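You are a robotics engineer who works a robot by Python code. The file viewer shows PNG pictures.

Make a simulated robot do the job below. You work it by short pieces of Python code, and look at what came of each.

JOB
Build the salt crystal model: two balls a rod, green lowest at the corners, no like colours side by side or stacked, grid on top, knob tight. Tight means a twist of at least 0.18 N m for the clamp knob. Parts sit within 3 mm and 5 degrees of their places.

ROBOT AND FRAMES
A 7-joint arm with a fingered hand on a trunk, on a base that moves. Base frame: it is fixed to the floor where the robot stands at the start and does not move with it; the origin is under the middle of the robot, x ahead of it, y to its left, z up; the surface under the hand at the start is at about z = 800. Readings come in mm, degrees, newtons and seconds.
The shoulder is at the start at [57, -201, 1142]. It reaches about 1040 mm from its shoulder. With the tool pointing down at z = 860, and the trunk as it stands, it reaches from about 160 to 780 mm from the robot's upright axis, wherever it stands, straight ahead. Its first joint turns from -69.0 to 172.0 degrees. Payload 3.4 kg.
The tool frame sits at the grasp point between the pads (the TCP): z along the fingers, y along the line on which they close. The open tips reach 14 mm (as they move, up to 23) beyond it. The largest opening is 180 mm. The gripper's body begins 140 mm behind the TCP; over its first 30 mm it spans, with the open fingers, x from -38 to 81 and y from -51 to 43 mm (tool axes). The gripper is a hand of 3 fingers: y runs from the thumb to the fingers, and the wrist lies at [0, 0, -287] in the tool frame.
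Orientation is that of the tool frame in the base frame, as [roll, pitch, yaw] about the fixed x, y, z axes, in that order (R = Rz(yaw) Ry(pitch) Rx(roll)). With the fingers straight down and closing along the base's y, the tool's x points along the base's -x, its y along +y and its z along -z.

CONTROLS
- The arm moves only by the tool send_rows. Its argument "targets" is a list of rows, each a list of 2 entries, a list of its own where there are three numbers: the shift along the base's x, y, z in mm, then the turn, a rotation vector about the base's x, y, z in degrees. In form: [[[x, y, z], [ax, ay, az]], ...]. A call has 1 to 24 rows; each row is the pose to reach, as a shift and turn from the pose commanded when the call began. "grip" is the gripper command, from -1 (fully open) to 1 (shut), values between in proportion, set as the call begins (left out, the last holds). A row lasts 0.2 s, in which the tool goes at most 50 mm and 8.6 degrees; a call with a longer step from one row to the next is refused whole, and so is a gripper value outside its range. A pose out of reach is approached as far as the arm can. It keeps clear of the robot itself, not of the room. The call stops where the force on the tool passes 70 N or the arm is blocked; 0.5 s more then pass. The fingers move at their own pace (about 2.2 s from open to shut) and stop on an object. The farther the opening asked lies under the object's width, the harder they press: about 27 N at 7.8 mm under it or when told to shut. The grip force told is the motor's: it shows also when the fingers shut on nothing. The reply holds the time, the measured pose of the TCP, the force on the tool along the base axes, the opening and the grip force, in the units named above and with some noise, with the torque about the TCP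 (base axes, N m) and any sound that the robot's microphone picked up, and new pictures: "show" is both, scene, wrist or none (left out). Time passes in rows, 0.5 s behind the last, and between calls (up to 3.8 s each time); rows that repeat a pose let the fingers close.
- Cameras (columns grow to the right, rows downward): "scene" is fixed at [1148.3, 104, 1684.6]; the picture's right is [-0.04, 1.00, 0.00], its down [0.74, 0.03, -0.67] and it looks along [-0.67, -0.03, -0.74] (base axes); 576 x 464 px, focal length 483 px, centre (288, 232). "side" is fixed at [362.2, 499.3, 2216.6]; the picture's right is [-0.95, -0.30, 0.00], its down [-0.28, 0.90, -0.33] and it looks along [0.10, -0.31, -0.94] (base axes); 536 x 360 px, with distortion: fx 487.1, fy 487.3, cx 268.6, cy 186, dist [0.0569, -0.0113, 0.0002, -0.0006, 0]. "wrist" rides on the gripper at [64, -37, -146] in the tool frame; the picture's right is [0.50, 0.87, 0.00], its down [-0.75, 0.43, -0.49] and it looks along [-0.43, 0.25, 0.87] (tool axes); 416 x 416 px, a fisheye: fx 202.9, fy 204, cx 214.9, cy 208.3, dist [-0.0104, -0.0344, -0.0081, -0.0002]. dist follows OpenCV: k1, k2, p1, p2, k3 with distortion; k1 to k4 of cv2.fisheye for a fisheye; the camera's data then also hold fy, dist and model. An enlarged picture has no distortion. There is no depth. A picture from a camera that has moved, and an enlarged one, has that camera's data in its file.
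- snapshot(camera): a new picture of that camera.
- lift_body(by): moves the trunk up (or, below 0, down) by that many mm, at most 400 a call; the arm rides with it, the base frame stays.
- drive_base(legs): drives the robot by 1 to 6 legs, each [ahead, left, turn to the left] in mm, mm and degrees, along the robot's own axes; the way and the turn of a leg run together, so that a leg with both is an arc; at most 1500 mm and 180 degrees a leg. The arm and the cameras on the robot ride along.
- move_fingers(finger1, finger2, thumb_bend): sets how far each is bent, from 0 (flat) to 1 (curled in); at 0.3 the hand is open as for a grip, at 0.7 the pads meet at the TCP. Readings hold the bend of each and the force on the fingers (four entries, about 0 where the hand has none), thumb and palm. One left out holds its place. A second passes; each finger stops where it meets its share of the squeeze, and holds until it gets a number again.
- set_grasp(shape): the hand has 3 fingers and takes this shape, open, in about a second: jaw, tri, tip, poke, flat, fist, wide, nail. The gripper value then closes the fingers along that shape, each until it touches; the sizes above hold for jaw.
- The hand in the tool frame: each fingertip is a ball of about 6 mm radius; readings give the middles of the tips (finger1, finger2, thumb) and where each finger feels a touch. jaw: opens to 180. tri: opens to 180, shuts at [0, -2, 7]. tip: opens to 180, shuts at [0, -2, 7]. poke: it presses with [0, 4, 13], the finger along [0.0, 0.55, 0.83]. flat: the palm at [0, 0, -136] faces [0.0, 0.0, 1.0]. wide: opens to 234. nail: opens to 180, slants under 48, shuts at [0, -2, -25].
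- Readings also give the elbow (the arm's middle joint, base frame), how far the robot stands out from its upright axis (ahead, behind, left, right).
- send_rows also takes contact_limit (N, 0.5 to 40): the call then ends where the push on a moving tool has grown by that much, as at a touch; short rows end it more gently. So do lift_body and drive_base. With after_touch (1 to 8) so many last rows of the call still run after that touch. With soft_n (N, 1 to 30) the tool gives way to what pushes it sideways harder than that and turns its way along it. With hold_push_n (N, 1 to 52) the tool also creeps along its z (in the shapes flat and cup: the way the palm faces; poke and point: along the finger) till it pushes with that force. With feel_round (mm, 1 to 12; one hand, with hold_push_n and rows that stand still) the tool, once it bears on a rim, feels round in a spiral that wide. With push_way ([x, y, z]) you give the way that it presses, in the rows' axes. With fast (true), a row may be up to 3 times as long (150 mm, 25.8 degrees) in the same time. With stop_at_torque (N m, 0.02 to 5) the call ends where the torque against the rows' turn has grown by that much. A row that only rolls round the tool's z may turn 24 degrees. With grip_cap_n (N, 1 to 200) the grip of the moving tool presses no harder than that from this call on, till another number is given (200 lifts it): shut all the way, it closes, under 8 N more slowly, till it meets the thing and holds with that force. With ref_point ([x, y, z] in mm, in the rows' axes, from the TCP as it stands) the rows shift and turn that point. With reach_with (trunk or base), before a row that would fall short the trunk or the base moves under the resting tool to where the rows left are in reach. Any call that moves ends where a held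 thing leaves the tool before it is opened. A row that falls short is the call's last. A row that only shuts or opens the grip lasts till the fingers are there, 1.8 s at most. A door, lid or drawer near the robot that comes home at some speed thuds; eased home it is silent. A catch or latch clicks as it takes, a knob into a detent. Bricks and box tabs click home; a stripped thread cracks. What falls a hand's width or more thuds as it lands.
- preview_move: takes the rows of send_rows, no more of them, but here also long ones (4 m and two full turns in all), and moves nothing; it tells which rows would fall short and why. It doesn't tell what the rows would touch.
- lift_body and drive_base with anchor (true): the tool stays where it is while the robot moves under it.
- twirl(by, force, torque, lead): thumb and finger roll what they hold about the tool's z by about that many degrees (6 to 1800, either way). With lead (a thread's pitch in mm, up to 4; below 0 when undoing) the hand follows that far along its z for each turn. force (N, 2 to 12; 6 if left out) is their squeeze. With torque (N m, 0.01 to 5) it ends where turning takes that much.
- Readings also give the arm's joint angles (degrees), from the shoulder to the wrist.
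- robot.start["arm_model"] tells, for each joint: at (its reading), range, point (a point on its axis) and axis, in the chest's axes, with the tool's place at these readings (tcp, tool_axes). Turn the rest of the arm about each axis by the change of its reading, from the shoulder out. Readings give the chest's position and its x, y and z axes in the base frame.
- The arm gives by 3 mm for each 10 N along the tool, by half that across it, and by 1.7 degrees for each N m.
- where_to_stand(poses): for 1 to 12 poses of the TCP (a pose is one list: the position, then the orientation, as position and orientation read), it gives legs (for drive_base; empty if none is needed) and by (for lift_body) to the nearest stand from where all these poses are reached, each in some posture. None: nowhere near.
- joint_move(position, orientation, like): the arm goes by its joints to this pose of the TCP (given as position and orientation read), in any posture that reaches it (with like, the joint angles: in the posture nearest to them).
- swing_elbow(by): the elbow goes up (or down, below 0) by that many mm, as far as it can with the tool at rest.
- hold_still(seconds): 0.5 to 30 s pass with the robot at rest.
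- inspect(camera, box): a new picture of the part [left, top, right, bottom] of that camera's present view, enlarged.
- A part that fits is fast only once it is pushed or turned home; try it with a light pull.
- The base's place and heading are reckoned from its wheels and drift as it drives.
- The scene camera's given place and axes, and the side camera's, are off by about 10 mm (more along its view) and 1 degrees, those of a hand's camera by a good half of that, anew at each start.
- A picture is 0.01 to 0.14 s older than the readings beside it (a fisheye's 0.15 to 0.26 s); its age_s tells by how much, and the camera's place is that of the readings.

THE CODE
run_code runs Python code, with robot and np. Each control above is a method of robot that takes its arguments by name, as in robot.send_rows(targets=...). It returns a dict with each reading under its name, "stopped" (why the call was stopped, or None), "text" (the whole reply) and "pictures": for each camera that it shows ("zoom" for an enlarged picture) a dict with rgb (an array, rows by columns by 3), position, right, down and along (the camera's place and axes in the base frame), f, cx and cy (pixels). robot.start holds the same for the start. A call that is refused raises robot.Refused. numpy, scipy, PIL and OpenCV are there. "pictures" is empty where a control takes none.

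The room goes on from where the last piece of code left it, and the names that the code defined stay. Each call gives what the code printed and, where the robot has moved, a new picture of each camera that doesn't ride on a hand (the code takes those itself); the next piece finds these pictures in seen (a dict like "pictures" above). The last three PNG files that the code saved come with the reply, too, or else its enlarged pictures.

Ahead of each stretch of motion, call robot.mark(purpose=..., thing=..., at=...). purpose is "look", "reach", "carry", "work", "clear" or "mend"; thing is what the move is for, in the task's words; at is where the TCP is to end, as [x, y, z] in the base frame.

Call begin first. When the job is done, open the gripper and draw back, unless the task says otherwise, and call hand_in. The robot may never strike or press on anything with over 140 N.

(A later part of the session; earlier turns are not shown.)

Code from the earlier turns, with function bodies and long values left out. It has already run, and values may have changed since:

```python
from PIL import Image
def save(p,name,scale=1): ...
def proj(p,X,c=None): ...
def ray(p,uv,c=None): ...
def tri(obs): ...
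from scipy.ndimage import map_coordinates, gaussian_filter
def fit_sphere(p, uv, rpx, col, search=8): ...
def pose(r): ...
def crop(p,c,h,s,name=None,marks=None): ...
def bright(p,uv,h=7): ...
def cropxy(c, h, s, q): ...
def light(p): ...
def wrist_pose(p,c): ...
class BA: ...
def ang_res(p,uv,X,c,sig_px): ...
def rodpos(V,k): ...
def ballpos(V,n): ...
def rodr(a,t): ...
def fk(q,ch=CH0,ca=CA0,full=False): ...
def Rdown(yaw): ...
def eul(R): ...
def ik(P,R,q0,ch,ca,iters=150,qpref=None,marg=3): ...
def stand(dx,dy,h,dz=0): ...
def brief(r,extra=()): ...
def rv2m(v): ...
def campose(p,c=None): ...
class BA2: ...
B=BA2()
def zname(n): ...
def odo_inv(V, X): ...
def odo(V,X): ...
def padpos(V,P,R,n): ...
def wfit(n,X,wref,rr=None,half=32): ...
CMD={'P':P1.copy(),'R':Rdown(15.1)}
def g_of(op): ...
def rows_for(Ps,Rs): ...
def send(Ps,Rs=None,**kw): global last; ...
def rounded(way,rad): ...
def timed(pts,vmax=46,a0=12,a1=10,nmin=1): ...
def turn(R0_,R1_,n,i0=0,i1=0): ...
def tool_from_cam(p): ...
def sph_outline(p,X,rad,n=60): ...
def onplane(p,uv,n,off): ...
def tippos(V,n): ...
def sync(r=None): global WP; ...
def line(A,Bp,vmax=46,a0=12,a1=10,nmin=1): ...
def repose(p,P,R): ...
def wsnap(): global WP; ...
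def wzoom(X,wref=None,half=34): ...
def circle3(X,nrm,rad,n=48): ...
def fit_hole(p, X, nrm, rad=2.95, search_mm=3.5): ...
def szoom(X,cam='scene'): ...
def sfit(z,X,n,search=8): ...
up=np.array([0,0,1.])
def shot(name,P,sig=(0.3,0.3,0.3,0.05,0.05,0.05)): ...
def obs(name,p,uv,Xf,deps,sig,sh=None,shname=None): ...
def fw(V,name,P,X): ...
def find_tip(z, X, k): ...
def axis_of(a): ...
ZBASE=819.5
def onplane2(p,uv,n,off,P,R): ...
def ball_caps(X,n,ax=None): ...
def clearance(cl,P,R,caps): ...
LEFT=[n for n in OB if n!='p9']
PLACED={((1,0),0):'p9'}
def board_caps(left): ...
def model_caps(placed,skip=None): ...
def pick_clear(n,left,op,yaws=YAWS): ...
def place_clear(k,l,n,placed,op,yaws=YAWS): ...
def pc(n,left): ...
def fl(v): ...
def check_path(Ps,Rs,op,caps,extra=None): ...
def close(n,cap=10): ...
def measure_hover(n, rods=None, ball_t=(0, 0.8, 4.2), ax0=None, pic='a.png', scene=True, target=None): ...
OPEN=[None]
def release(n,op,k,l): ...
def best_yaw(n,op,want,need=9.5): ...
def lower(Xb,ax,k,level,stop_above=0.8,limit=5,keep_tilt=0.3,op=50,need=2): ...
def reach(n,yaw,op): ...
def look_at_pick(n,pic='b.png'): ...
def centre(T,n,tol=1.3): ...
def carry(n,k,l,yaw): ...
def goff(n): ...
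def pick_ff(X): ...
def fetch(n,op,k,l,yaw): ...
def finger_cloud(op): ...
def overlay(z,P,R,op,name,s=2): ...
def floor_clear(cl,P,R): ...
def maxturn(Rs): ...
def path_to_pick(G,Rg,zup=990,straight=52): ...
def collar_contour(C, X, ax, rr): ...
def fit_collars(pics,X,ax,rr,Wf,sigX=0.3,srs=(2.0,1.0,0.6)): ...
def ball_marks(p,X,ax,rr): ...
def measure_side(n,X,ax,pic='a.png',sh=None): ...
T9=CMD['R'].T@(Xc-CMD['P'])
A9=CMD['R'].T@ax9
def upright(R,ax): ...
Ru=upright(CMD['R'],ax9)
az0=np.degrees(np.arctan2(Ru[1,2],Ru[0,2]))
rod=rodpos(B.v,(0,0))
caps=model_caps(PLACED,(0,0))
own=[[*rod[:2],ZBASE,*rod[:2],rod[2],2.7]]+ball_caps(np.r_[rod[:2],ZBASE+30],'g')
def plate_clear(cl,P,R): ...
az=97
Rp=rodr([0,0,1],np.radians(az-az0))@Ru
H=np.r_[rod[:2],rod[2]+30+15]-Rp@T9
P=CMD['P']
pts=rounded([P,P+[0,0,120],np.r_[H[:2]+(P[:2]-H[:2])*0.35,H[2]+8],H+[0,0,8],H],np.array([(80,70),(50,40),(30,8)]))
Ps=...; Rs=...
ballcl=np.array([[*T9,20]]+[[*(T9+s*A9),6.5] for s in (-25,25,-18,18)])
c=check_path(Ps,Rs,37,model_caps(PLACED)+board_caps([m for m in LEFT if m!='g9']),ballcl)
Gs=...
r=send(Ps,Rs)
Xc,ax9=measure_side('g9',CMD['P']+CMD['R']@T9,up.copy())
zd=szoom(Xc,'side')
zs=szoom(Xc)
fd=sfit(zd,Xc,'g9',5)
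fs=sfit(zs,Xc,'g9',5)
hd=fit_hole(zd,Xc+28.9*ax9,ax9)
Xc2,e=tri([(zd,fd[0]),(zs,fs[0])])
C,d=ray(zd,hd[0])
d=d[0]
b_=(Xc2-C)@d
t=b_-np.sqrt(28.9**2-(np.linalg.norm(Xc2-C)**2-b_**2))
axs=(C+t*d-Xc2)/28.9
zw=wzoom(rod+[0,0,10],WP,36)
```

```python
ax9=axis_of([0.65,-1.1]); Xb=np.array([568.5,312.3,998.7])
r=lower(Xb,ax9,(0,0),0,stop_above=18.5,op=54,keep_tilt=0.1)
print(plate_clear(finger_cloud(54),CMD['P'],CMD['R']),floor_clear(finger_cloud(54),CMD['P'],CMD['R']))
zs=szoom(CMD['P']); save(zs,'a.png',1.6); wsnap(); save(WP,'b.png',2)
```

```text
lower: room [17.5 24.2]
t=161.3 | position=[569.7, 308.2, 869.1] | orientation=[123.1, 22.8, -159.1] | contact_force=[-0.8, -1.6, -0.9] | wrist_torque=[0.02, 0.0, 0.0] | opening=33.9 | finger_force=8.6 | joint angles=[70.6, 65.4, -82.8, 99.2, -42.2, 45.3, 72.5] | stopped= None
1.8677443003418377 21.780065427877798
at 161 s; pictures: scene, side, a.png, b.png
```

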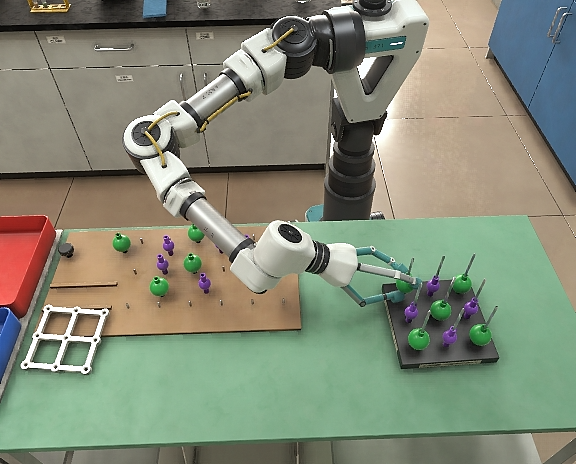

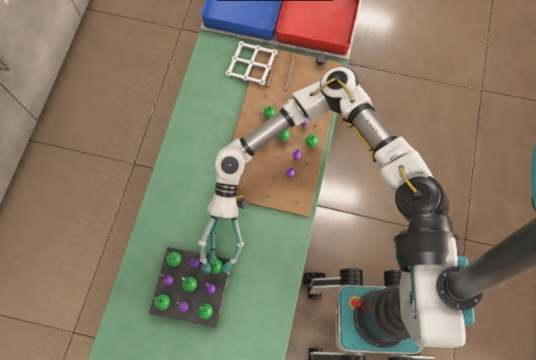

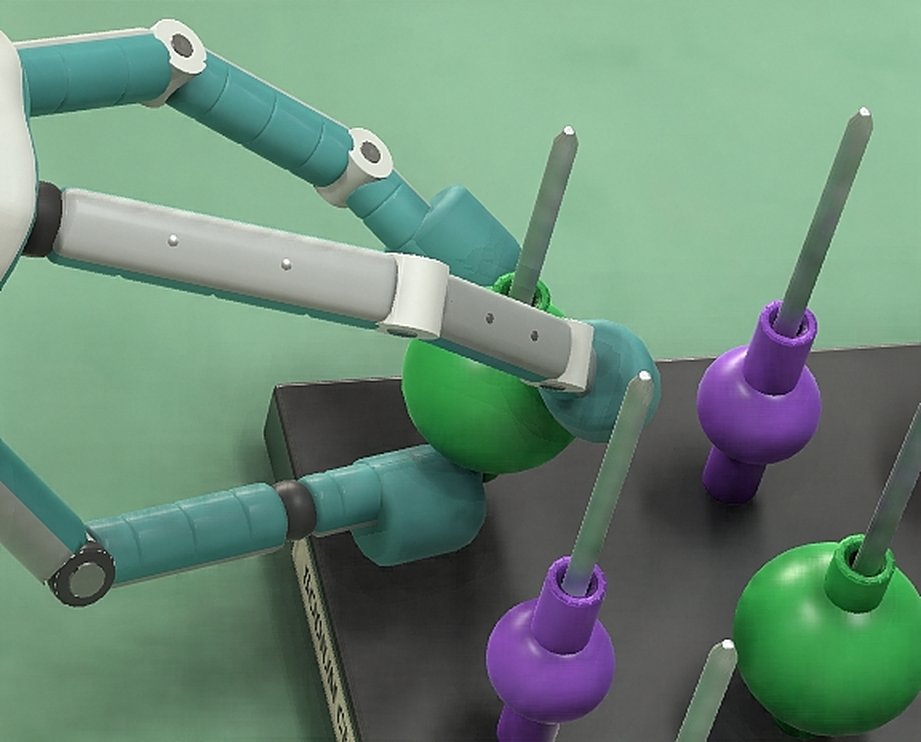

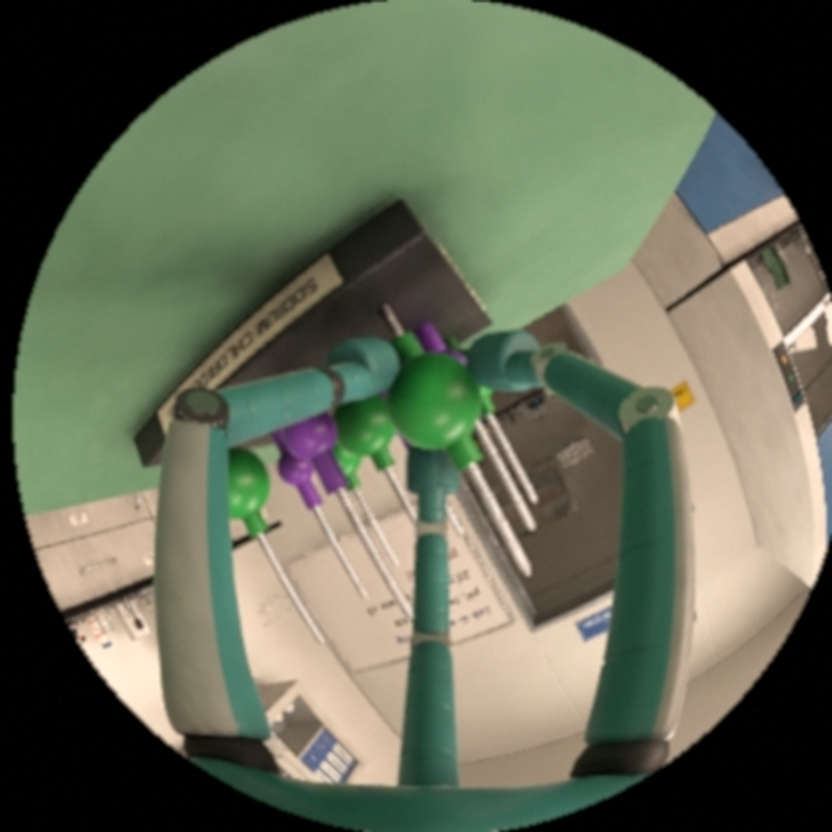

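```python
P=CMD['P'].copy(); back=-CMD['R'][:,2]; E=P+back*62
robot.mark(purpose='clear',thing='green ball',at=fl(E))
Ps=[P,P]+line(P,E,25,7,12)
r=send(Ps,grip=g_of(53)); brief(r); OPEN[0]=54; PLACED[((0,0),0)]='g9'
YY=np.arange(-4,136,2.); pl=dict(PLACED); UP=[((1,1),'p',36),((1,2),'g',50),((0,1),'g',50),((2,1),'g',50),((1,0),'g',50),((0,2),'p',38),((2,2),'p',38),((0,0),'p',38),((2,0),'p',38)]
for k,c_,op in UP:
    c=place_clear(k,1,c_,pl,op,YY); pk=[(YY[i],round(c[i],1)) for i in range(len(YY)) if c[i]>=c[max(i-1,0)] and c[i]>=c[min(i+1,len(YY)-1)] and c[i]>c.max()-4]; print(k,c_,pk); pl[(k,1)]=c_
zs=szoom(np.r_[rod[:2],860]); save(zs,'a.png',1.4)
```

```text
t=164.1 | position=[575.4, 253.9, 900.1] | orientation=[123.2, 22.7, -159.3] | contact_force=[0.5, 0.4, 0.0] | wrist_torque=[0.02, 0.02, -0.04] | opening=52.2 | finger_force=0.1 | joint angles=[71.2, 71.6, -80.1, 99.3, -39.2, 51.8, 70.5] | stopped= None
(1, 1) p [(np.float64(-4.0), np.float64(4.9)), (np.float64(18.0), np.float64(6.4)), (np.float64(50.0), np.float64(4.8)), (np.float64(82.0), np.float64(6.3)), (np.float64(108.0), np.float64(6.4))]
(1, 2) g [(np.float64(66.0), np.float64(15.9))]
(0, 1) g [(np.float64(40.0), np.float64(12.3))]
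(2, 1) g [(np.float64(92.0), np.float64(12.2))]
(1, 0) g [(np.float64(6.0), np.float64(10.5)), (np.float64(128.0), np.float64(11.6))]
(0, 2) p [(np.float64(50.0), np.float64(10.8))]
(2, 2) p [(np.float64(80.0), np.float64(10.4))]
(0, 0) p [(np.float64(20.0), np.float64(10.4)), (np.float64(134.0), np.float64(7.0))]
(2, 0) p [(np.float64(-4.0), np.float64(7.3)), (np.float64(110.0), np.float64(10.4))]
at 164 s; pictures: scene, side, a.png
```

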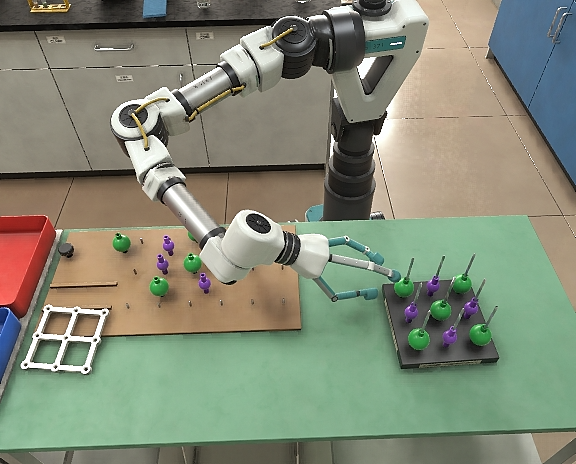

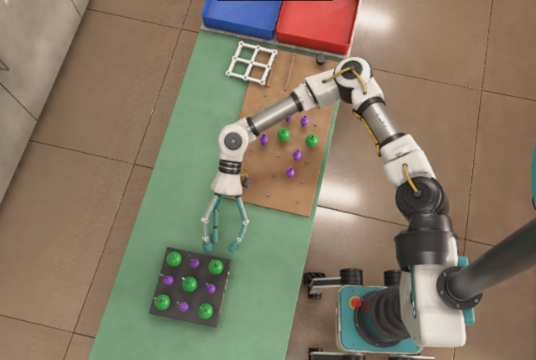

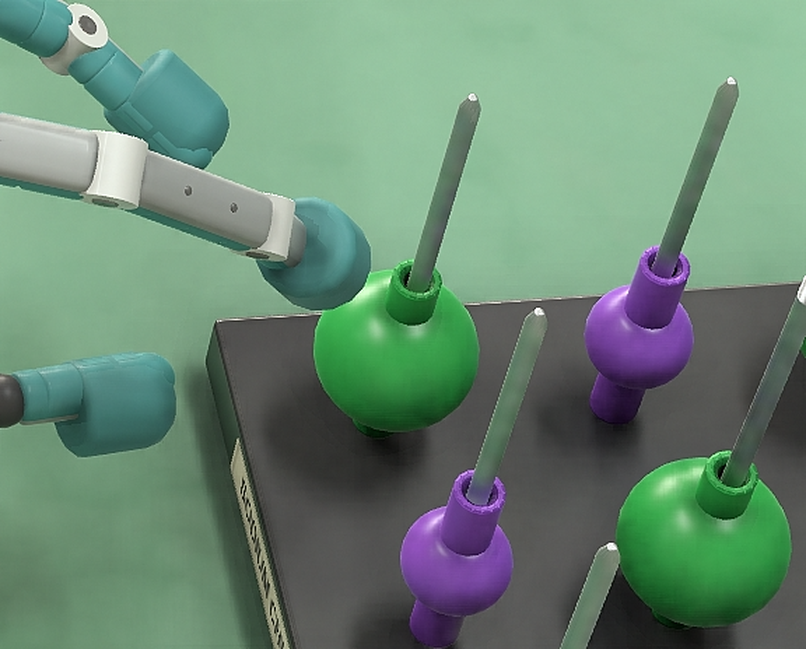

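```python
n='p4'; y=best_yaw(n,38,70,need=14); X=ballpos(B.v,n); Rg=Rdown(y); G=X-Rg@goff(n); P=CMD['P']
pts=rounded([P,np.r_[P[:2]*0.7+G[:2]*0.3,955],[G[0],G[1],955],G],np.array([(70,70),(90,55)]))
for v in np.arange(49,10,-1.):
    Ps=timed(pts,v,12,9); i1=sum(1 for q in Ps if q[2]<G[2]+62 and np.linalg.norm(q[:2]-G[:2])<5); Rs=turn(CMD['R'],Rg,len(Ps),0,i1)
    if maxturn(Rs)<8.3: break
caps=[q for q in model_caps(PLACED)+board_caps(LEFT) if np.hypot(q[0]-G[0],q[1]-G[1])>5]
c=check_path(Ps,Rs,42,caps); print(len(Ps),c[::4].round(0),[round(floor_clear(finger_cloud(42),p_,r_)) for p_,r_ in zip(Ps,Rs)]); assert c.min()>6
robot.mark(purpose='reach',thing='purple ball',at=fl(G))
r=send(Ps,Rs,grip=g_of(40)); brief(r); assert r['stopped'] is None
T=look_at_pick(n); assert np.linalg.norm((T-goff(n))[:2])<2.8
close(n); carry(n,(1,1),1,81.5); Xb,ax,sn=measure_hover(n,target=(1,1))
```

```text
pick yaw p4 70.0 room 19.9
14 [ 27.  27.  29.  37.  57.  91. 117. 114. 110. 108.  74.  43.  28.  22.
  20.  19.  19.] [62, 74, 90, 109, 117, 119, 122, 124, 114, 85, 56, 35, 22, 17]
t=167.5 | position=[448.4, -26.5, 844.6] | orientation=[-180.0, 0.1, -110.3] | contact_force=[-0.1, -0.1, -0.1] | wrist_torque=[-0.02, -0.02, 0.0] | opening=39.5 | finger_force=0.1 | joint angles=[87.4, 93.5, -81.7, 123.9, -90.6, 88.6, 65.6] | stopped= None
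  at pick: in tool [0.01 0.82 6.  ] world off [-0.04  0.22] range err -0.69 n 77
  closed 22.1 [8.5, 8.6, 0.0, 0.0, 8.7, 0.0] [[13.2, 8.6, 6.6], [-15.6, 9.7, 6.8], [0.3, -15.9, 6.4]]
carry rows 16 least room 12.8 at 15.0
t=172.6 | position=[622.9, 378.3, 1011.5] | orientation=[179.9, 0.1, -98.5] | contact_force=[0.3, -1.0, -0.3] | wrist_torque=[0.01, -0.01, -0.03] | opening=21.6 | finger_force=10.1 | joint angles=[109.7, 22.0, -87.0, 68.5, -82.0, 101.5, 71.1] | stopped= None
cost 250.5 n 439 it 3
  big rs22 [-5.9]
wrist n=29 bore=3.15 scene n=46 used bore=3.03 q=1.45 | rods 5 | hand err [-0.61 -0.13 -0.41  0.02  0.03  0.01] | ball in tool [-3.07  1.32  7.36] | tilt [1.01 2.  ]
  bore - rod [-1.33  2.13 10.17] middle - rod [-0.8   3.18]
at 173 s; pictures: scene, side, b.png, a.png
```

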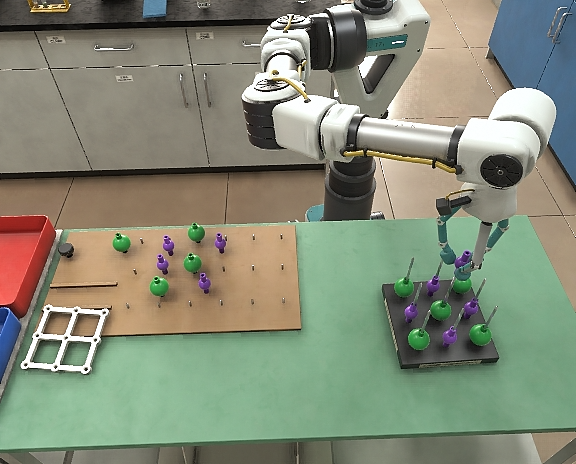

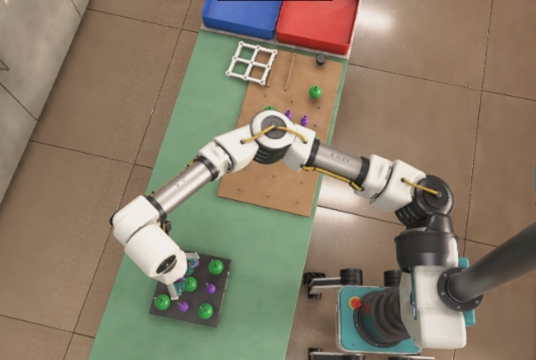

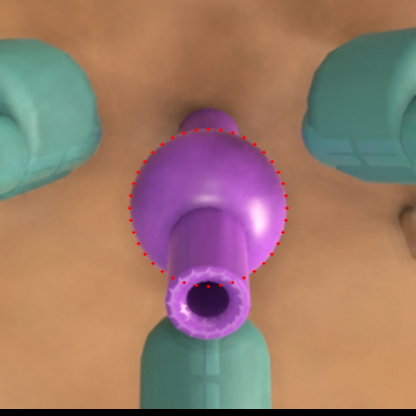

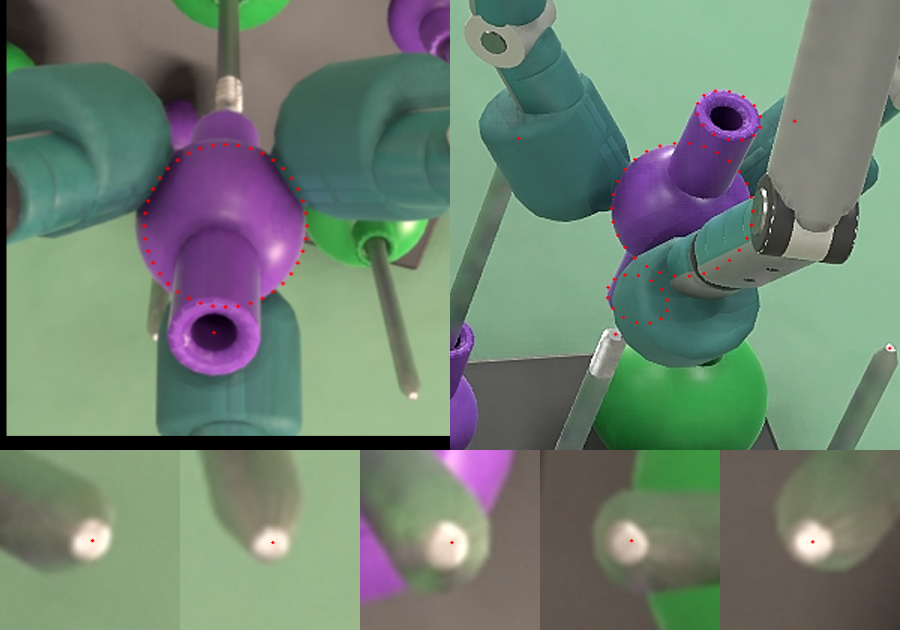

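```python
def drop_shot(sn):
    for k in [k for k,(d,f) in B.f.items() if sn in d or 'b'+sn in d]: del B.f[k]
    for v in [sn,'b'+sn,'a'+sn]: B.v.pop(v,None); B.pr.pop(v,None)
drop_shot(sn)
fit_sphere0=fit_sphere
def coarse_sphere(p,uv,rpx,col,span):
    # shift and size at which the ball's colour ends best along a ring
    a=p['rgb'].astype(np.float32)+4; r_,g_,b_=a[...,0],a[...,1],a[...,2]
    sc=np.clip((np.minimum(r_,b_)-g_)/(r_+g_+b_)*12,0,1) if col=='p' else np.clip(((g_-np.maximum(r_,b_))/(r_+g_+b_)-0.12)*8,0,1)
    sc=gaussian_filter(sc,1.0); R,C=campose(p); d=ray(p,uv)[1][0]; e=np.cross(R[1],d); e/=np.linalg.norm(e)
    q=proj(p,C+d*200+e)-uv; ring=sph_outline(p,C+d*200,rpx/np.linalg.norm(q),90)-uv; nr=ring/np.linalg.norm(ring,axis=1)[:,None]
    S=np.arange(-span,span+.1,1.0); du,dv=np.meshgrid(S,S); best=(-1,)
    for k in [0.98,0.99,1,1.01,1.02]:
        f=lambda o: map_coordinates(sc,[uv[1]+dv[...,None]+k*ring[:,1]+o*nr[:,1],uv[0]+du[...,None]+k*ring[:,0]+o*nr[:,0]],order=1,mode='nearest')
        v=np.clip(f(-2)-f(2),0,1).sum(-1); i=np.unravel_index(v.argmax(),v.shape)
        if v[i]>best[0]: best=(v[i],np.array([uv[0]+du[i],uv[1]+dv[i]]),k*rpx)
    return best[1],best[2]
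def fit_sphere(p,uv,rpx,col,search=8):
    span=int(rpx*(0.3 if col=='p' else 0.2)) if p.get('cam')=='wrist' else search
    uv2,r2=coarse_sphere(p,np.array(uv,float),rpx,col,span)
    return fit_sphere0(p,uv2,r2,col,3)
Xb,ax,sn=measure_hover('p4',target=(1,1))
```

```text
cost 242.4 n 439 it 3
  big rs23 [3.9]
wrist n=47 bore=2.94 scene n=47 used bore=3.00 q=1.44 | rods 5 | hand err [-0.57 -0.08 -0.51  0.01  0.05  0.01] | ball in tool [-2.71  0.38  6.36] | tilt [0.24 2.1 ]
  bore - rod [1.000e-02 1.630e+00 1.109e+01] middle - rod [0.13 2.73]
at 173 s; pictures: a.png
```

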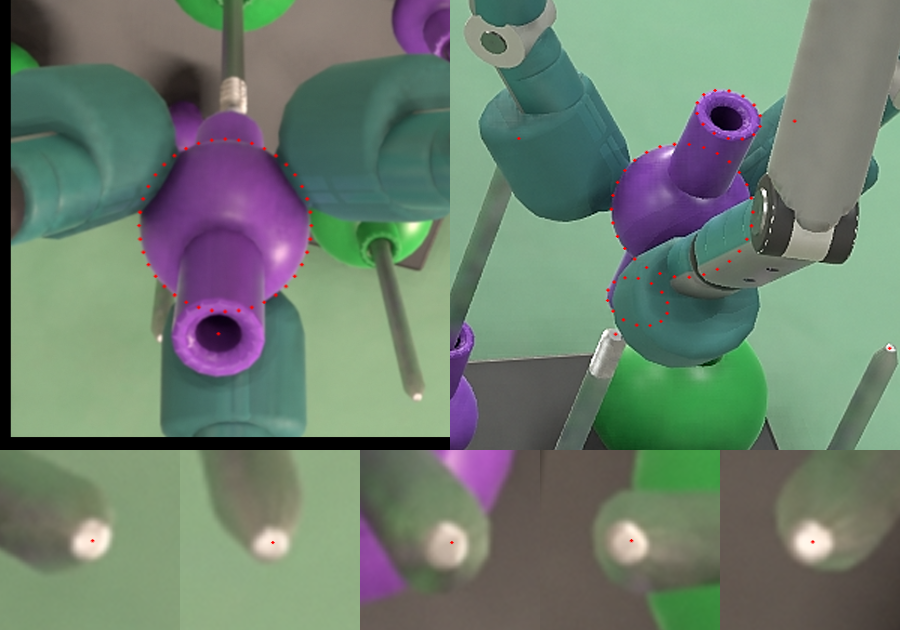

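```python
r=lower(Xb,ax,(1,1),1,op=48,keep_tilt=0.5,need=1.5)
zs=szoom(CMD['P']); save(zs,'c.png',1.5)
```

```text
lower: room [ 6.3 11. ]
t=177.0 | position=[622.6, 376.5, 916.9] | orientation=[-179.9, 1.6, -98.4] | contact_force=[-1.1, 2.0, 0.4] | wrist_torque=[-0.01, 0.01, 0.03] | opening=23.0 | finger_force=7.1 | joint angles=[102.1, 25.4, -88.8, 74.8, -86.3, 92.9, 73.1] | stopped= None
at 177 s; pictures: scene, side, c.png
```

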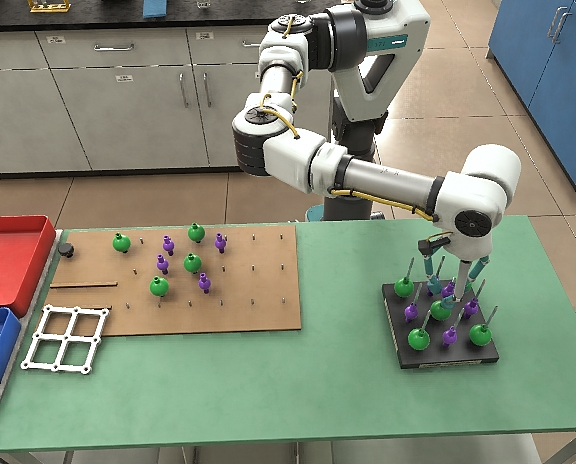

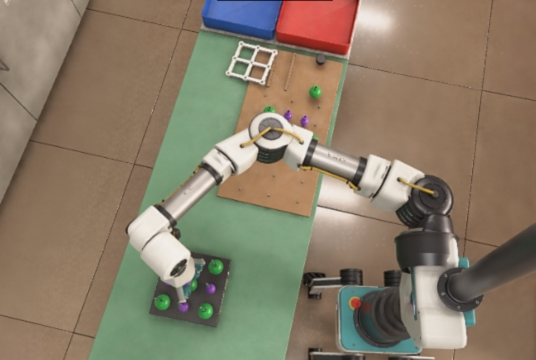

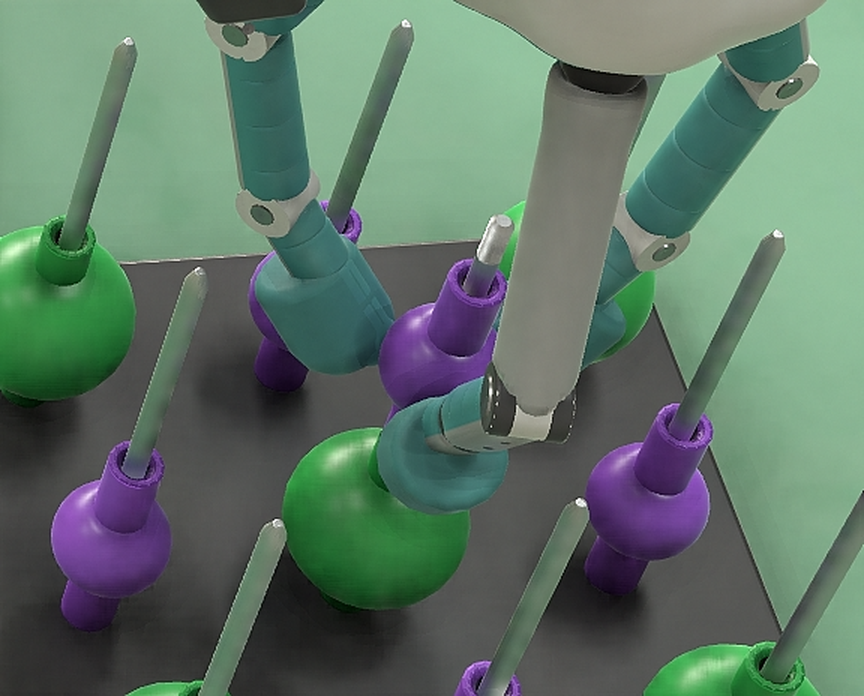

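```python
release('p4',50,(1,1),1)
Xb,ax,sn=fetch('g5',50,(1,2),1,66)
```

```text
released p4 (1, 1) 1 49.1 [-0.6, -0.7, 0.7] [0.1, 0.1, 0.0, 0.0, 0.1, 0.0]
pick yaw g5 66.0 room 14.1
reach g5 rows 19 least room 6.0 at -2.0
t=182.7 | position=[414.8, -147.7, 843.2] | orientation=[-179.9, -0.1, -114.1] | contact_force=[0.2, 0.8, -0.3] | wrist_torque=[0.02, 0.01, 0.01] | opening=49.6 | finger_force=0.1 | joint angles=[106.0, 112.1, -97.6, 120.1, -92.9, 92.3, 47.2] | stopped= None
  at pick: in tool [0.08 0.26 6.  ] world off [-0.   -0.09] range err 0.33 n 76
  closed 34.7 [5.8, 5.7, 0.0, 0.0, 5.8, 0.0] [[19.2, 10.4, 6.5], [-21.3, 12.4, 6.5], [0.0, -23.8, 7.3]]
carry rows 19 least room 12.8 at 18.0
t=188.6 | position=[615.4, 437.2, 1000.9] | orientation=[-179.9, 0.0, -114.0] | contact_force=[-0.4, 0.2, 0.3] | wrist_torque=[-0.01, 0.0, -0.03] | opening=36.2 | finger_force=7.6 | joint angles=[109.0, 14.0, -87.6, 61.9, -82.5, 100.0, 87.9] | stopped= None
cost 249.3 n 452 it 3
  big rs23 [3.9]
wrist n=75 bore=2.97 scene n=62 used | rods 3 | hand err [ 0.39 -0.35 -0.   -0.01 -0.01  0.03] | ball in tool [-1.28 -0.79  3.51] | tilt [0.6  1.39]
  bore - rod [ 1.67 -0.4  14.5 ] middle - rod [1.98 0.33]
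at 189 s; pictures: scene, side, b.png, a.png
```

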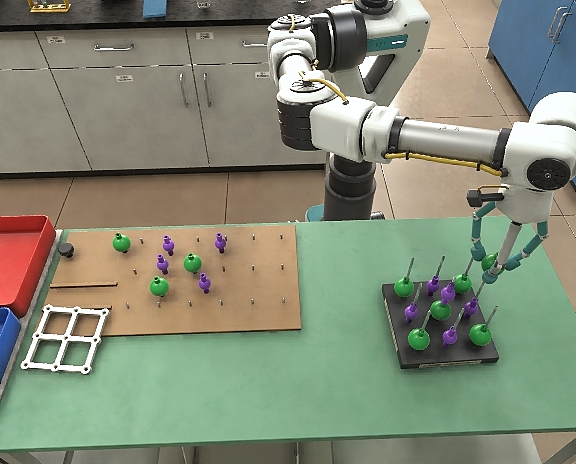

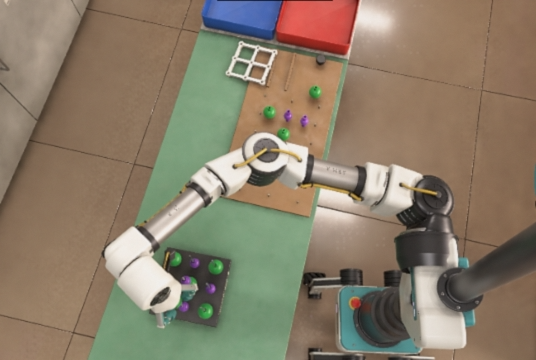

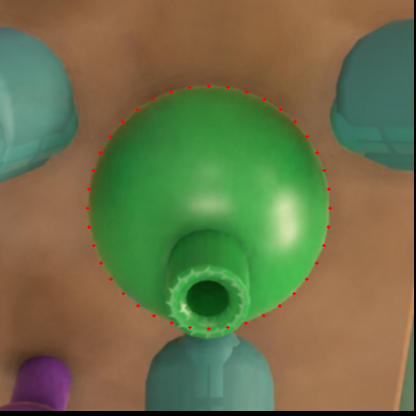

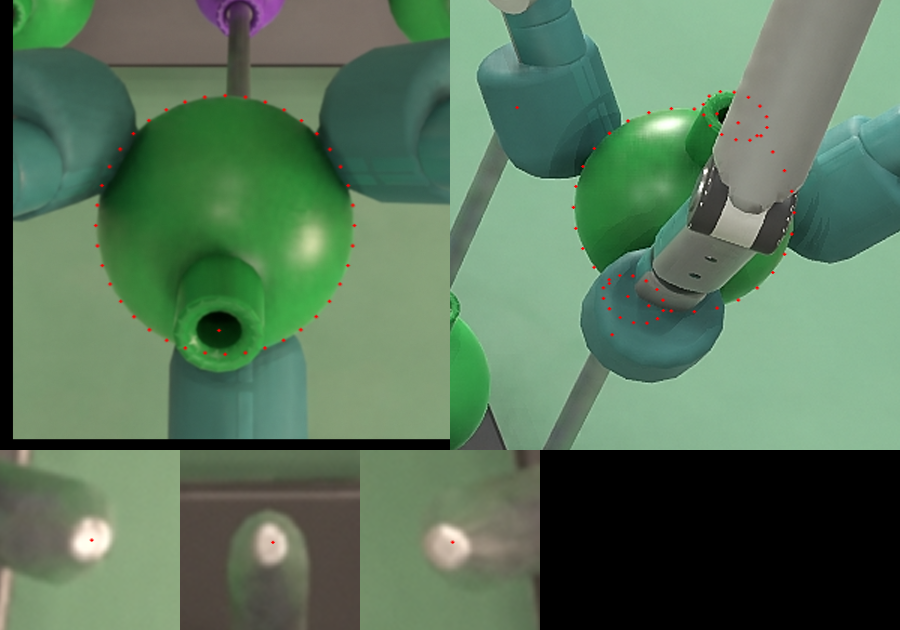

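```python
r=lower(Xb,ax,(1,2),1,op=50)
release('g5',50,(1,2),1)
Xb,ax,sn=fetch('g1',50,(0,1),1,40)
```

```text
lower: room [15.1 18. ]
t=192.5 | position=[614.5, 437.9, 914.8] | orientation=[-179.8, 1.3, -114.0] | contact_force=[-0.1, 0.0, 2.3] | wrist_torque=[-0.01, -0.02, -0.02] | opening=34.9 | finger_force=7.3 | joint angles=[102.5, 16.4, -89.6, 67.6, -86.2, 92.6, 90.3] | stopped= None
released g5 (1, 2) 1 48.5 [0.1, -0.1, -0.5] [0.0, 0.0, 0.0, 0.0, 0.0, 0.0]
pick yaw g1 40.0 room 27.8
reach g1 rows 24 least room 15.1 at -2.0
t=199.6 | position=[448.0, -314.9, 844.4] | orientation=[180.0, 0.3, -140.1] | contact_force=[0.3, -0.3, -0.5] | wrist_torque=[0.02, 0.0, -0.01] | opening=48.4 | finger_force=0.1 | joint angles=[91.0, 113.6, -87.1, 93.6, -87.9, 86.7, 45.1] | stopped= None
  at pick: in tool [-0.39  0.31  6.  ] world off [0.29 0.26] range err -0.64 n 67
  closed 36.2 [8.4, 8.4, 0.0, 0.0, 8.4, 0.0] [[21.0, 12.0, 6.9], [-19.9, 11.5, 7.3], [0.4, -22.4, 5.9]]
carry rows 21 least room 12.8 at 20.0
t=205.5 | position=[562.1, 371.7, 1001.4] | orientation=[180.0, 0.2, -140.1] | contact_force=[0.1, 1.2, -0.7] | wrist_torque=[0.02, 0.02, 0.06] | opening=36.3 | finger_force=9.8 | joint angles=[108.0, 25.6, -84.2, 82.4, -81.8, 101.7, 123.2] | stopped= None
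cost 261.3 n 473 it 3
  big rs23 [3.9]
wrist n=45 bore=2.98 scene n=62 used bore=3.02 q=1.54 | rods 6 | hand err [ 0.38  0.36  0.4  -0.02 -0.01 -0.01] | ball in tool [-0.18  1.01  3.8 ] | tilt [-0.57  1.28]
  bore - rod [ 0.43  0.38 14.71] middle - rod [0.13 1.05]
at 206 s; pictures: scene, side, b.png, a.png
```

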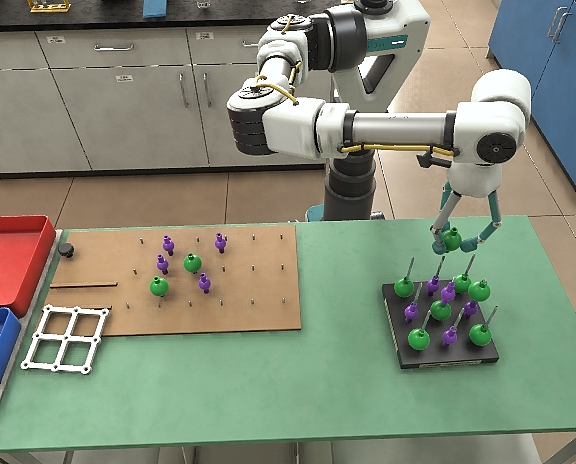

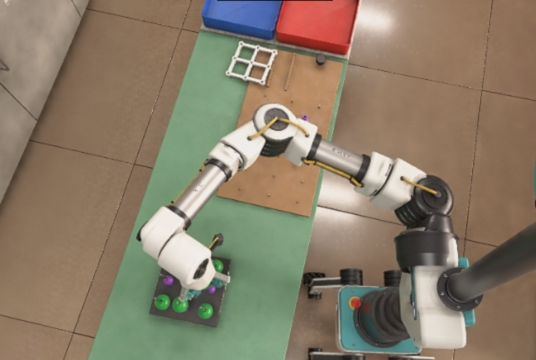

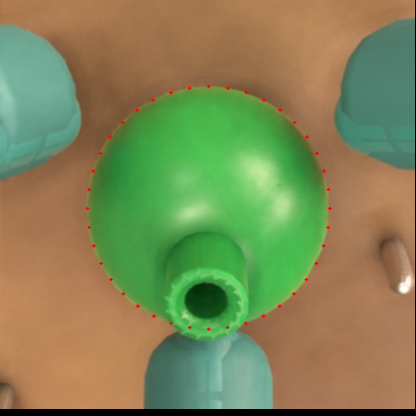

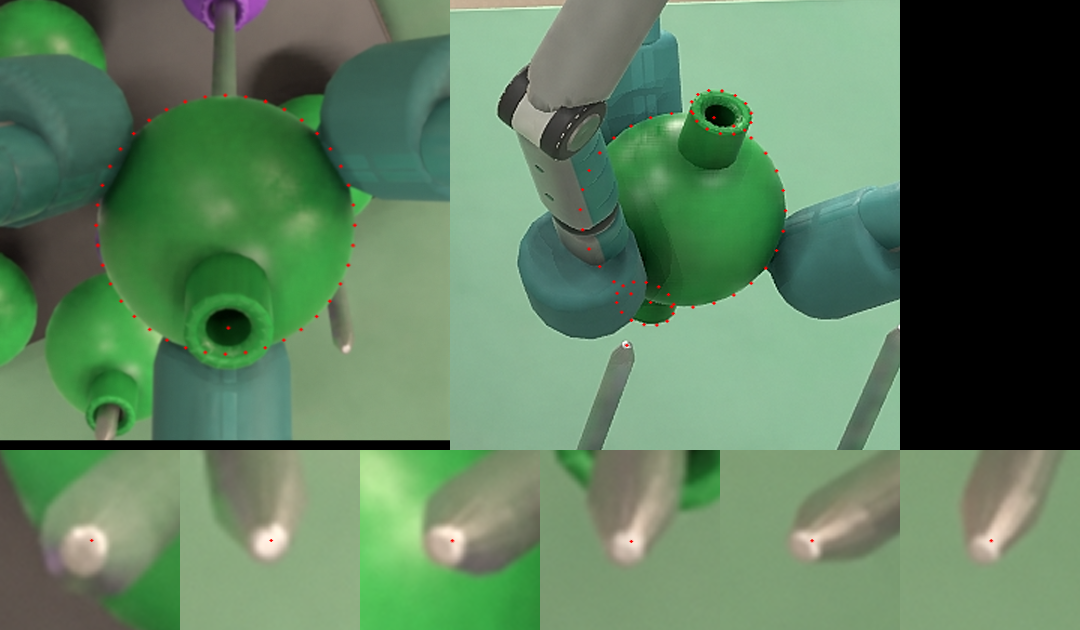

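```python
r=lower(Xb,ax,(0,1),1,op=50)
release('g1',50,(0,1),1)
Xb,ax,sn=fetch('g3',50,(2,1),1,92)
```

```text
lower: room [13.1 16.9]
t=209.5 | position=[562.1, 370.9, 916.0] | orientation=[178.9, 0.2, -140.1] | contact_force=[1.3, -0.3, 0.6] | wrist_torque=[-0.03, 0.04, 0.02] | opening=34.9 | finger_force=9.7 | joint angles=[100.9, 27.7, -86.5, 86.0, -86.4, 94.8, 123.7] | stopped= None
released g1 (0, 1) 1 49.0 [-0.2, 0.2, -0.4] [0.0, 0.0, 0.1, 0.1, 0.0, 0.0]
pick yaw g3 108.0 room 9.5
reach g3 rows 20 least room 9.5 at 19.0
t=215.2 | position=[566.8, -202.5, 844.3] | orientation=[-179.9, -0.2, -72.4] | contact_force=[-0.6, 0.8, 0.0] | wrist_torque=[-0.01, -0.02, -0.05] | opening=49.0 | finger_force=0.1 | joint angles=[92.6, 93.4, -86.8, 89.3, -90.2, 88.6, -6.8] | stopped= None
  at pick: in tool [-0.   -0.59  6.  ] world off [0.85 0.28] range err 0.9 n 95
  closed 35.9 [9.0, 9.3, 0.0, 0.0, 9.4, 0.0] [[20.0, 11.5, 7.3], [-20.5, 11.5, 6.4], [0.0, -21.9, 5.7]]
carry rows 19 least room 7.4 at -2.0
t=221.3 | position=[682.0, 385.3, 1001.5] | orientation=[-179.7, 0.3, -87.8] | contact_force=[0.3, -0.5, -1.3] | wrist_torque=[-0.02, -0.02, -0.01] | opening=35.8 | finger_force=10.2 | joint angles=[107.2, 17.1, -84.3, 53.8, -87.4, 102.3, 50.2] | stopped= None
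cost 286.1 n 496 it 3
  big rs23 [4.]
wrist n=39 bore=3.00 scene n=36 used bore=3.01 q=1.46 | rods 7 | hand err [ 0.32  0.73 -0.11  0.04 -0.03  0.07] | ball in tool [0.45 0.92 3.1 ] | tilt [-1.46 -0.56]
  bore - rod [ 0.48  0.66 14.77] middle - rod [-0.29  0.37]
at 221 s; pictures: scene, side, b.png, a.png
```

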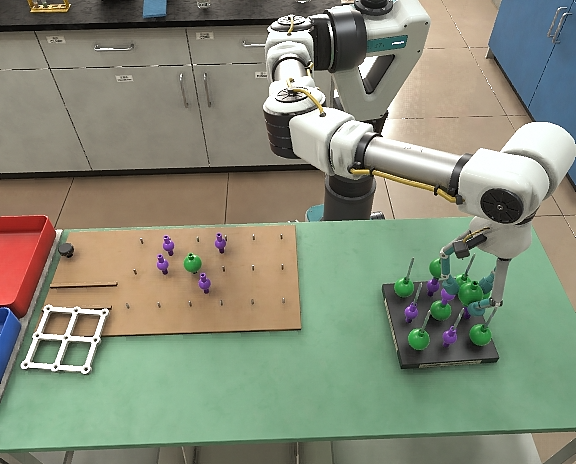

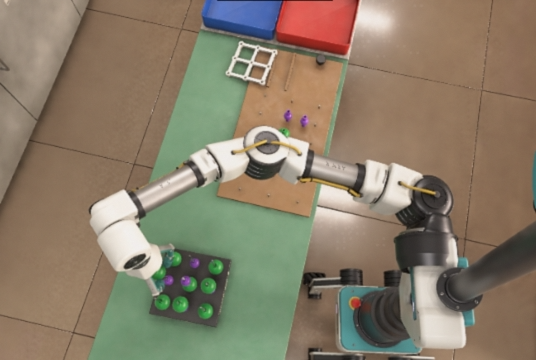

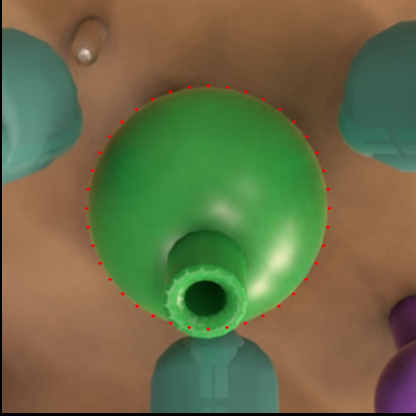

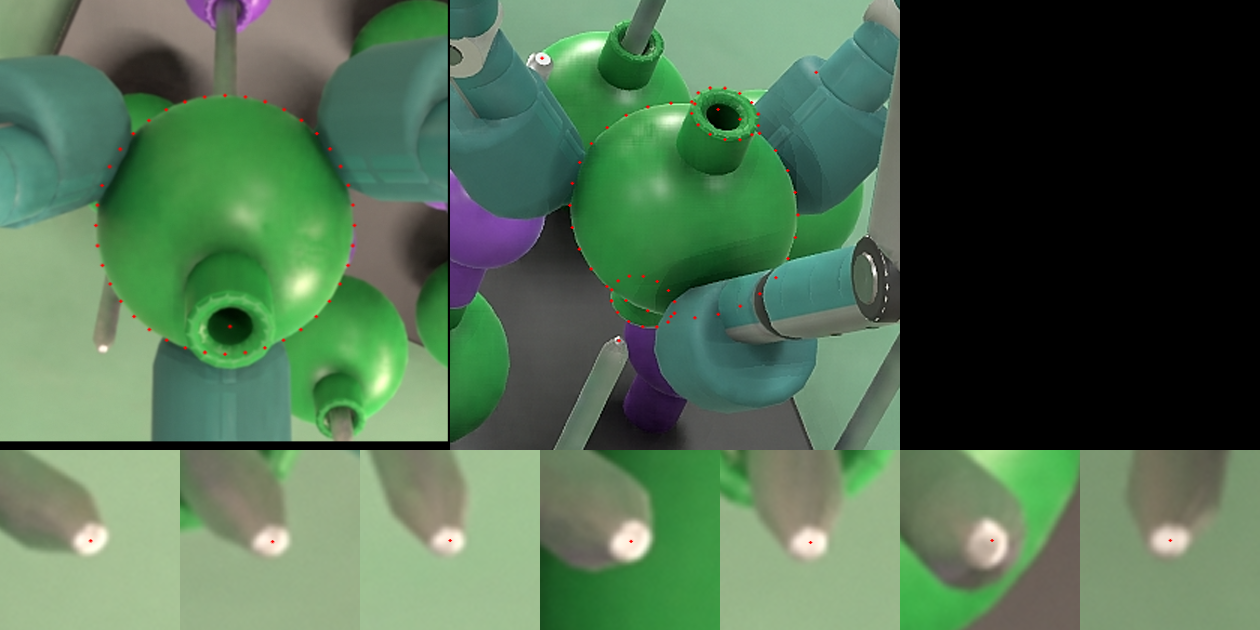

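```python
r=lower(Xb,ax,(2,1),1,op=50)
release('g3',50,(2,1),1)
Xb,ax,sn=fetch('g6',50,(1,0),1,127)
```

```text
lower: room [12.4 15.2]
t=225.1 | position=[680.9, 383.9, 915.8] | orientation=[179.1, -0.4, -87.8] | contact_force=[2.7, 0.0, 1.8] | wrist_torque=[0.01, -0.07, 0.0] | opening=35.1 | finger_force=9.3 | joint angles=[100.7, 18.2, -86.2, 56.6, -89.6, 96.8, 51.4] | stopped= None
released g3 (2, 1) 1 49.1 [-0.4, -0.2, 0.2] [0.0, 0.1, 0.0, 0.1, 0.1, 0.1]
pick yaw g6 92.0 room 10.5
reach g6 rows 19 least room 10.4 at 18.0
t=231.3 | position=[504.8, -142.2, 843.8] | orientation=[179.8, 0.0, -87.9] | contact_force=[-0.3, -0.1, -0.3] | wrist_torque=[0.02, 0.0, 0.01] | opening=49.4 | finger_force=0.1 | joint angles=[99.2, 98.6, -92.4, 106.4, -90.7, 89.8, 20.7] | stopped= None
  at pick: in tool [-1.4   0.15  6.  ] world off [0.1  1.41] range err -0.67 n 74
  closed 36.6 [5.9, 6.1, 0.0, 0.0, 6.6, 0.0] [[19.7, 11.9, 6.9], [-20.9, 13.9, 6.5], [-0.4, -21.5, 5.9]]
carry rows 16 least room 12.8 at 15.0
t=236.4 | position=[627.2, 318.9, 1000.6] | orientation=[-179.9, 0.0, -53.3] | contact_force=[0.3, 0.2, 0.5] | wrist_torque=[0.01, 0.01, -0.02] | opening=35.9 | finger_force=10.2 | joint angles=[108.3, 30.2, -85.3, 75.4, -83.5, 102.3, 24.5] | stopped= None
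cost 302.3 n 519 it 3
  big rs23 [3.9]
wrist n=41 bore=2.98 scene n=49 used bore=3.01 q=1.67 | rods 7 | hand err [-0.3   0.24 -0.36 -0.02  0.01 -0.07] | ball in tool [-0.85  0.37  4.17] | tilt [-1.39 -1.11]
  bore - rod [-0.19  1.48 13.45] middle - rod [-0.92  0.9 ]
at 236 s; pictures: scene, side, b.png, a.png
```

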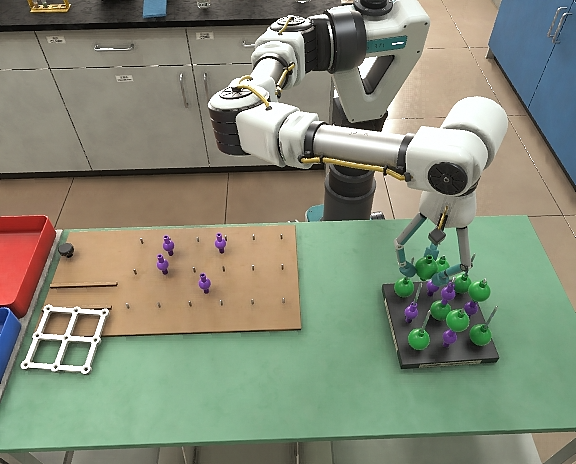

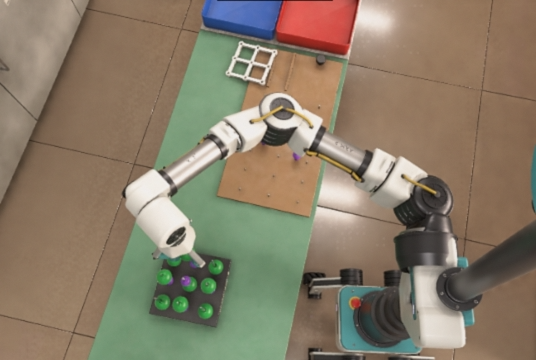

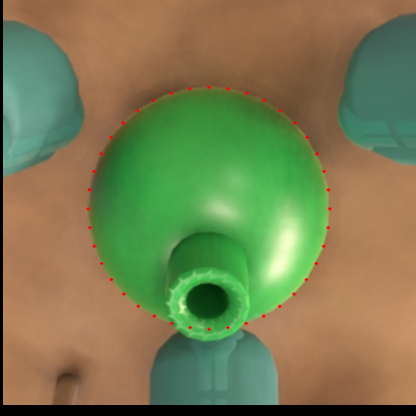

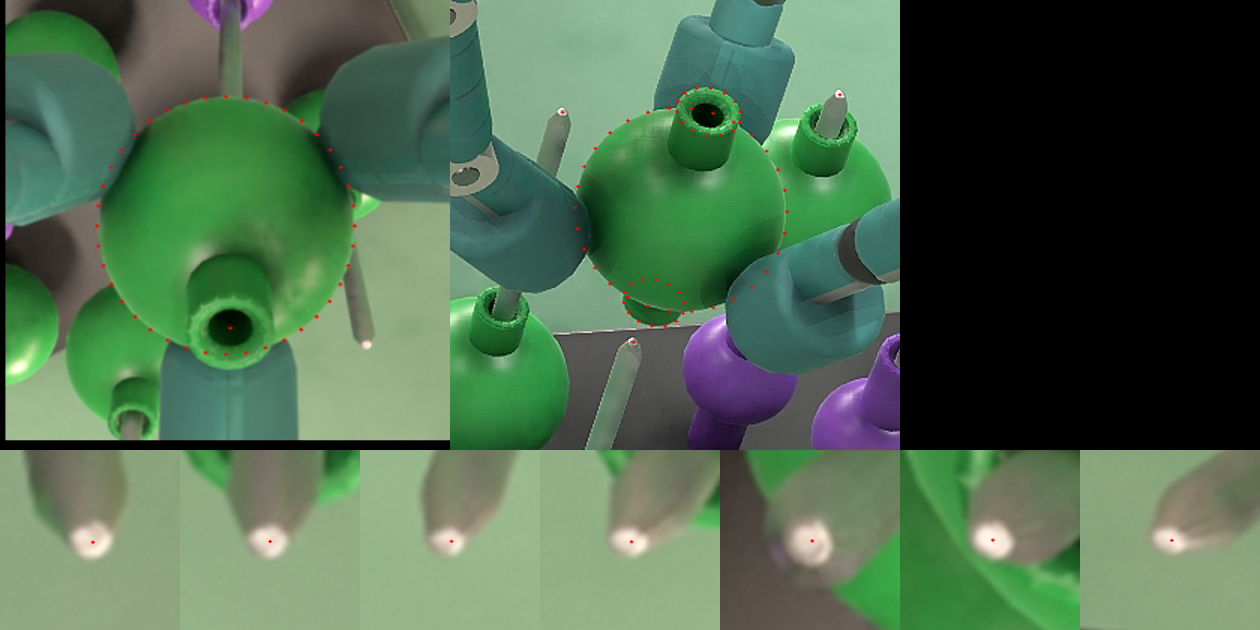

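```python
r=lower(Xb,ax,(1,0),1,op=50)
release('g6',50,(1,0),1)
Xb,ax,sn=fetch('p6',50,(2,0),1,110)
```

```text
lower: room [12.  18.5]
t=240.2 | position=[629.3, 318.9, 918.2] | orientation=[178.7, -0.2, -53.4] | contact_force=[0.3, -0.1, -0.2] | wrist_torque=[0.02, 0.02, -0.03] | opening=36.4 | finger_force=9.7 | joint angles=[101.8, 31.0, -87.6, 77.3, -87.0, 96.8, 24.8] | stopped= None
released g6 (1, 0) 1 50.1 [1.5, -0.1, -0.5] [0.1, 0.0, 0.1, 0.1, 0.1, 0.0]
pick yaw p6 110.0 room 14.4
reach p6 rows 17 least room 12.0 at -2.0
t=245.3 | position=[557.6, -106.7, 843.2] | orientation=[-179.9, 0.2, -70.2] | contact_force=[-0.6, -0.1, 0.5] | wrist_torque=[-0.02, -0.02, -0.03] | opening=50.3 | finger_force=0.0 | joint angles=[97.4, 88.9, -91.6, 99.8, -90.4, 88.7, 6.1] | stopped= None
  at pick: in tool [0.18 0.79 6.  ] world off [-0.1  -0.01] range err 0.63 n 78
  closed 21.7 [8.8, 8.4, 0.0, 0.0, 8.9, 0.1] [[13.9, 8.0, 7.0], [-16.0, 8.8, 6.5], [-0.4, -14.9, 5.8]]
carry rows 16 least room 12.8 at 15.0
t=251.0 | position=[687.3, 326.3, 1001.4] | orientation=[-179.9, 0.2, -70.3] | contact_force=[-0.1, -0.4, 0.3] | wrist_torque=[-0.02, 0.01, 0.0] | opening=20.9 | finger_force=10.4 | joint angles=[108.9, 24.9, -88.1, 59.8, -84.2, 101.2, 30.8] | stopped= None
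cost 317.4 n 538 it 3
  big rs23 [3.5]
wrist n=45 bore=2.94 scene n=21 bore=3.00 q=1.40 | rods 6 | hand err [ 0.1   0.41  0.14 -0.01  0.04 -0.02] | ball in tool [-0.72  1.93  3.86] | tilt [-1.27  0.87]
  bore - rod [-0.7   0.46 14.29] middle - rod [-1.37  0.92]
at 251 s; pictures: scene, side, b.png, a.png
```

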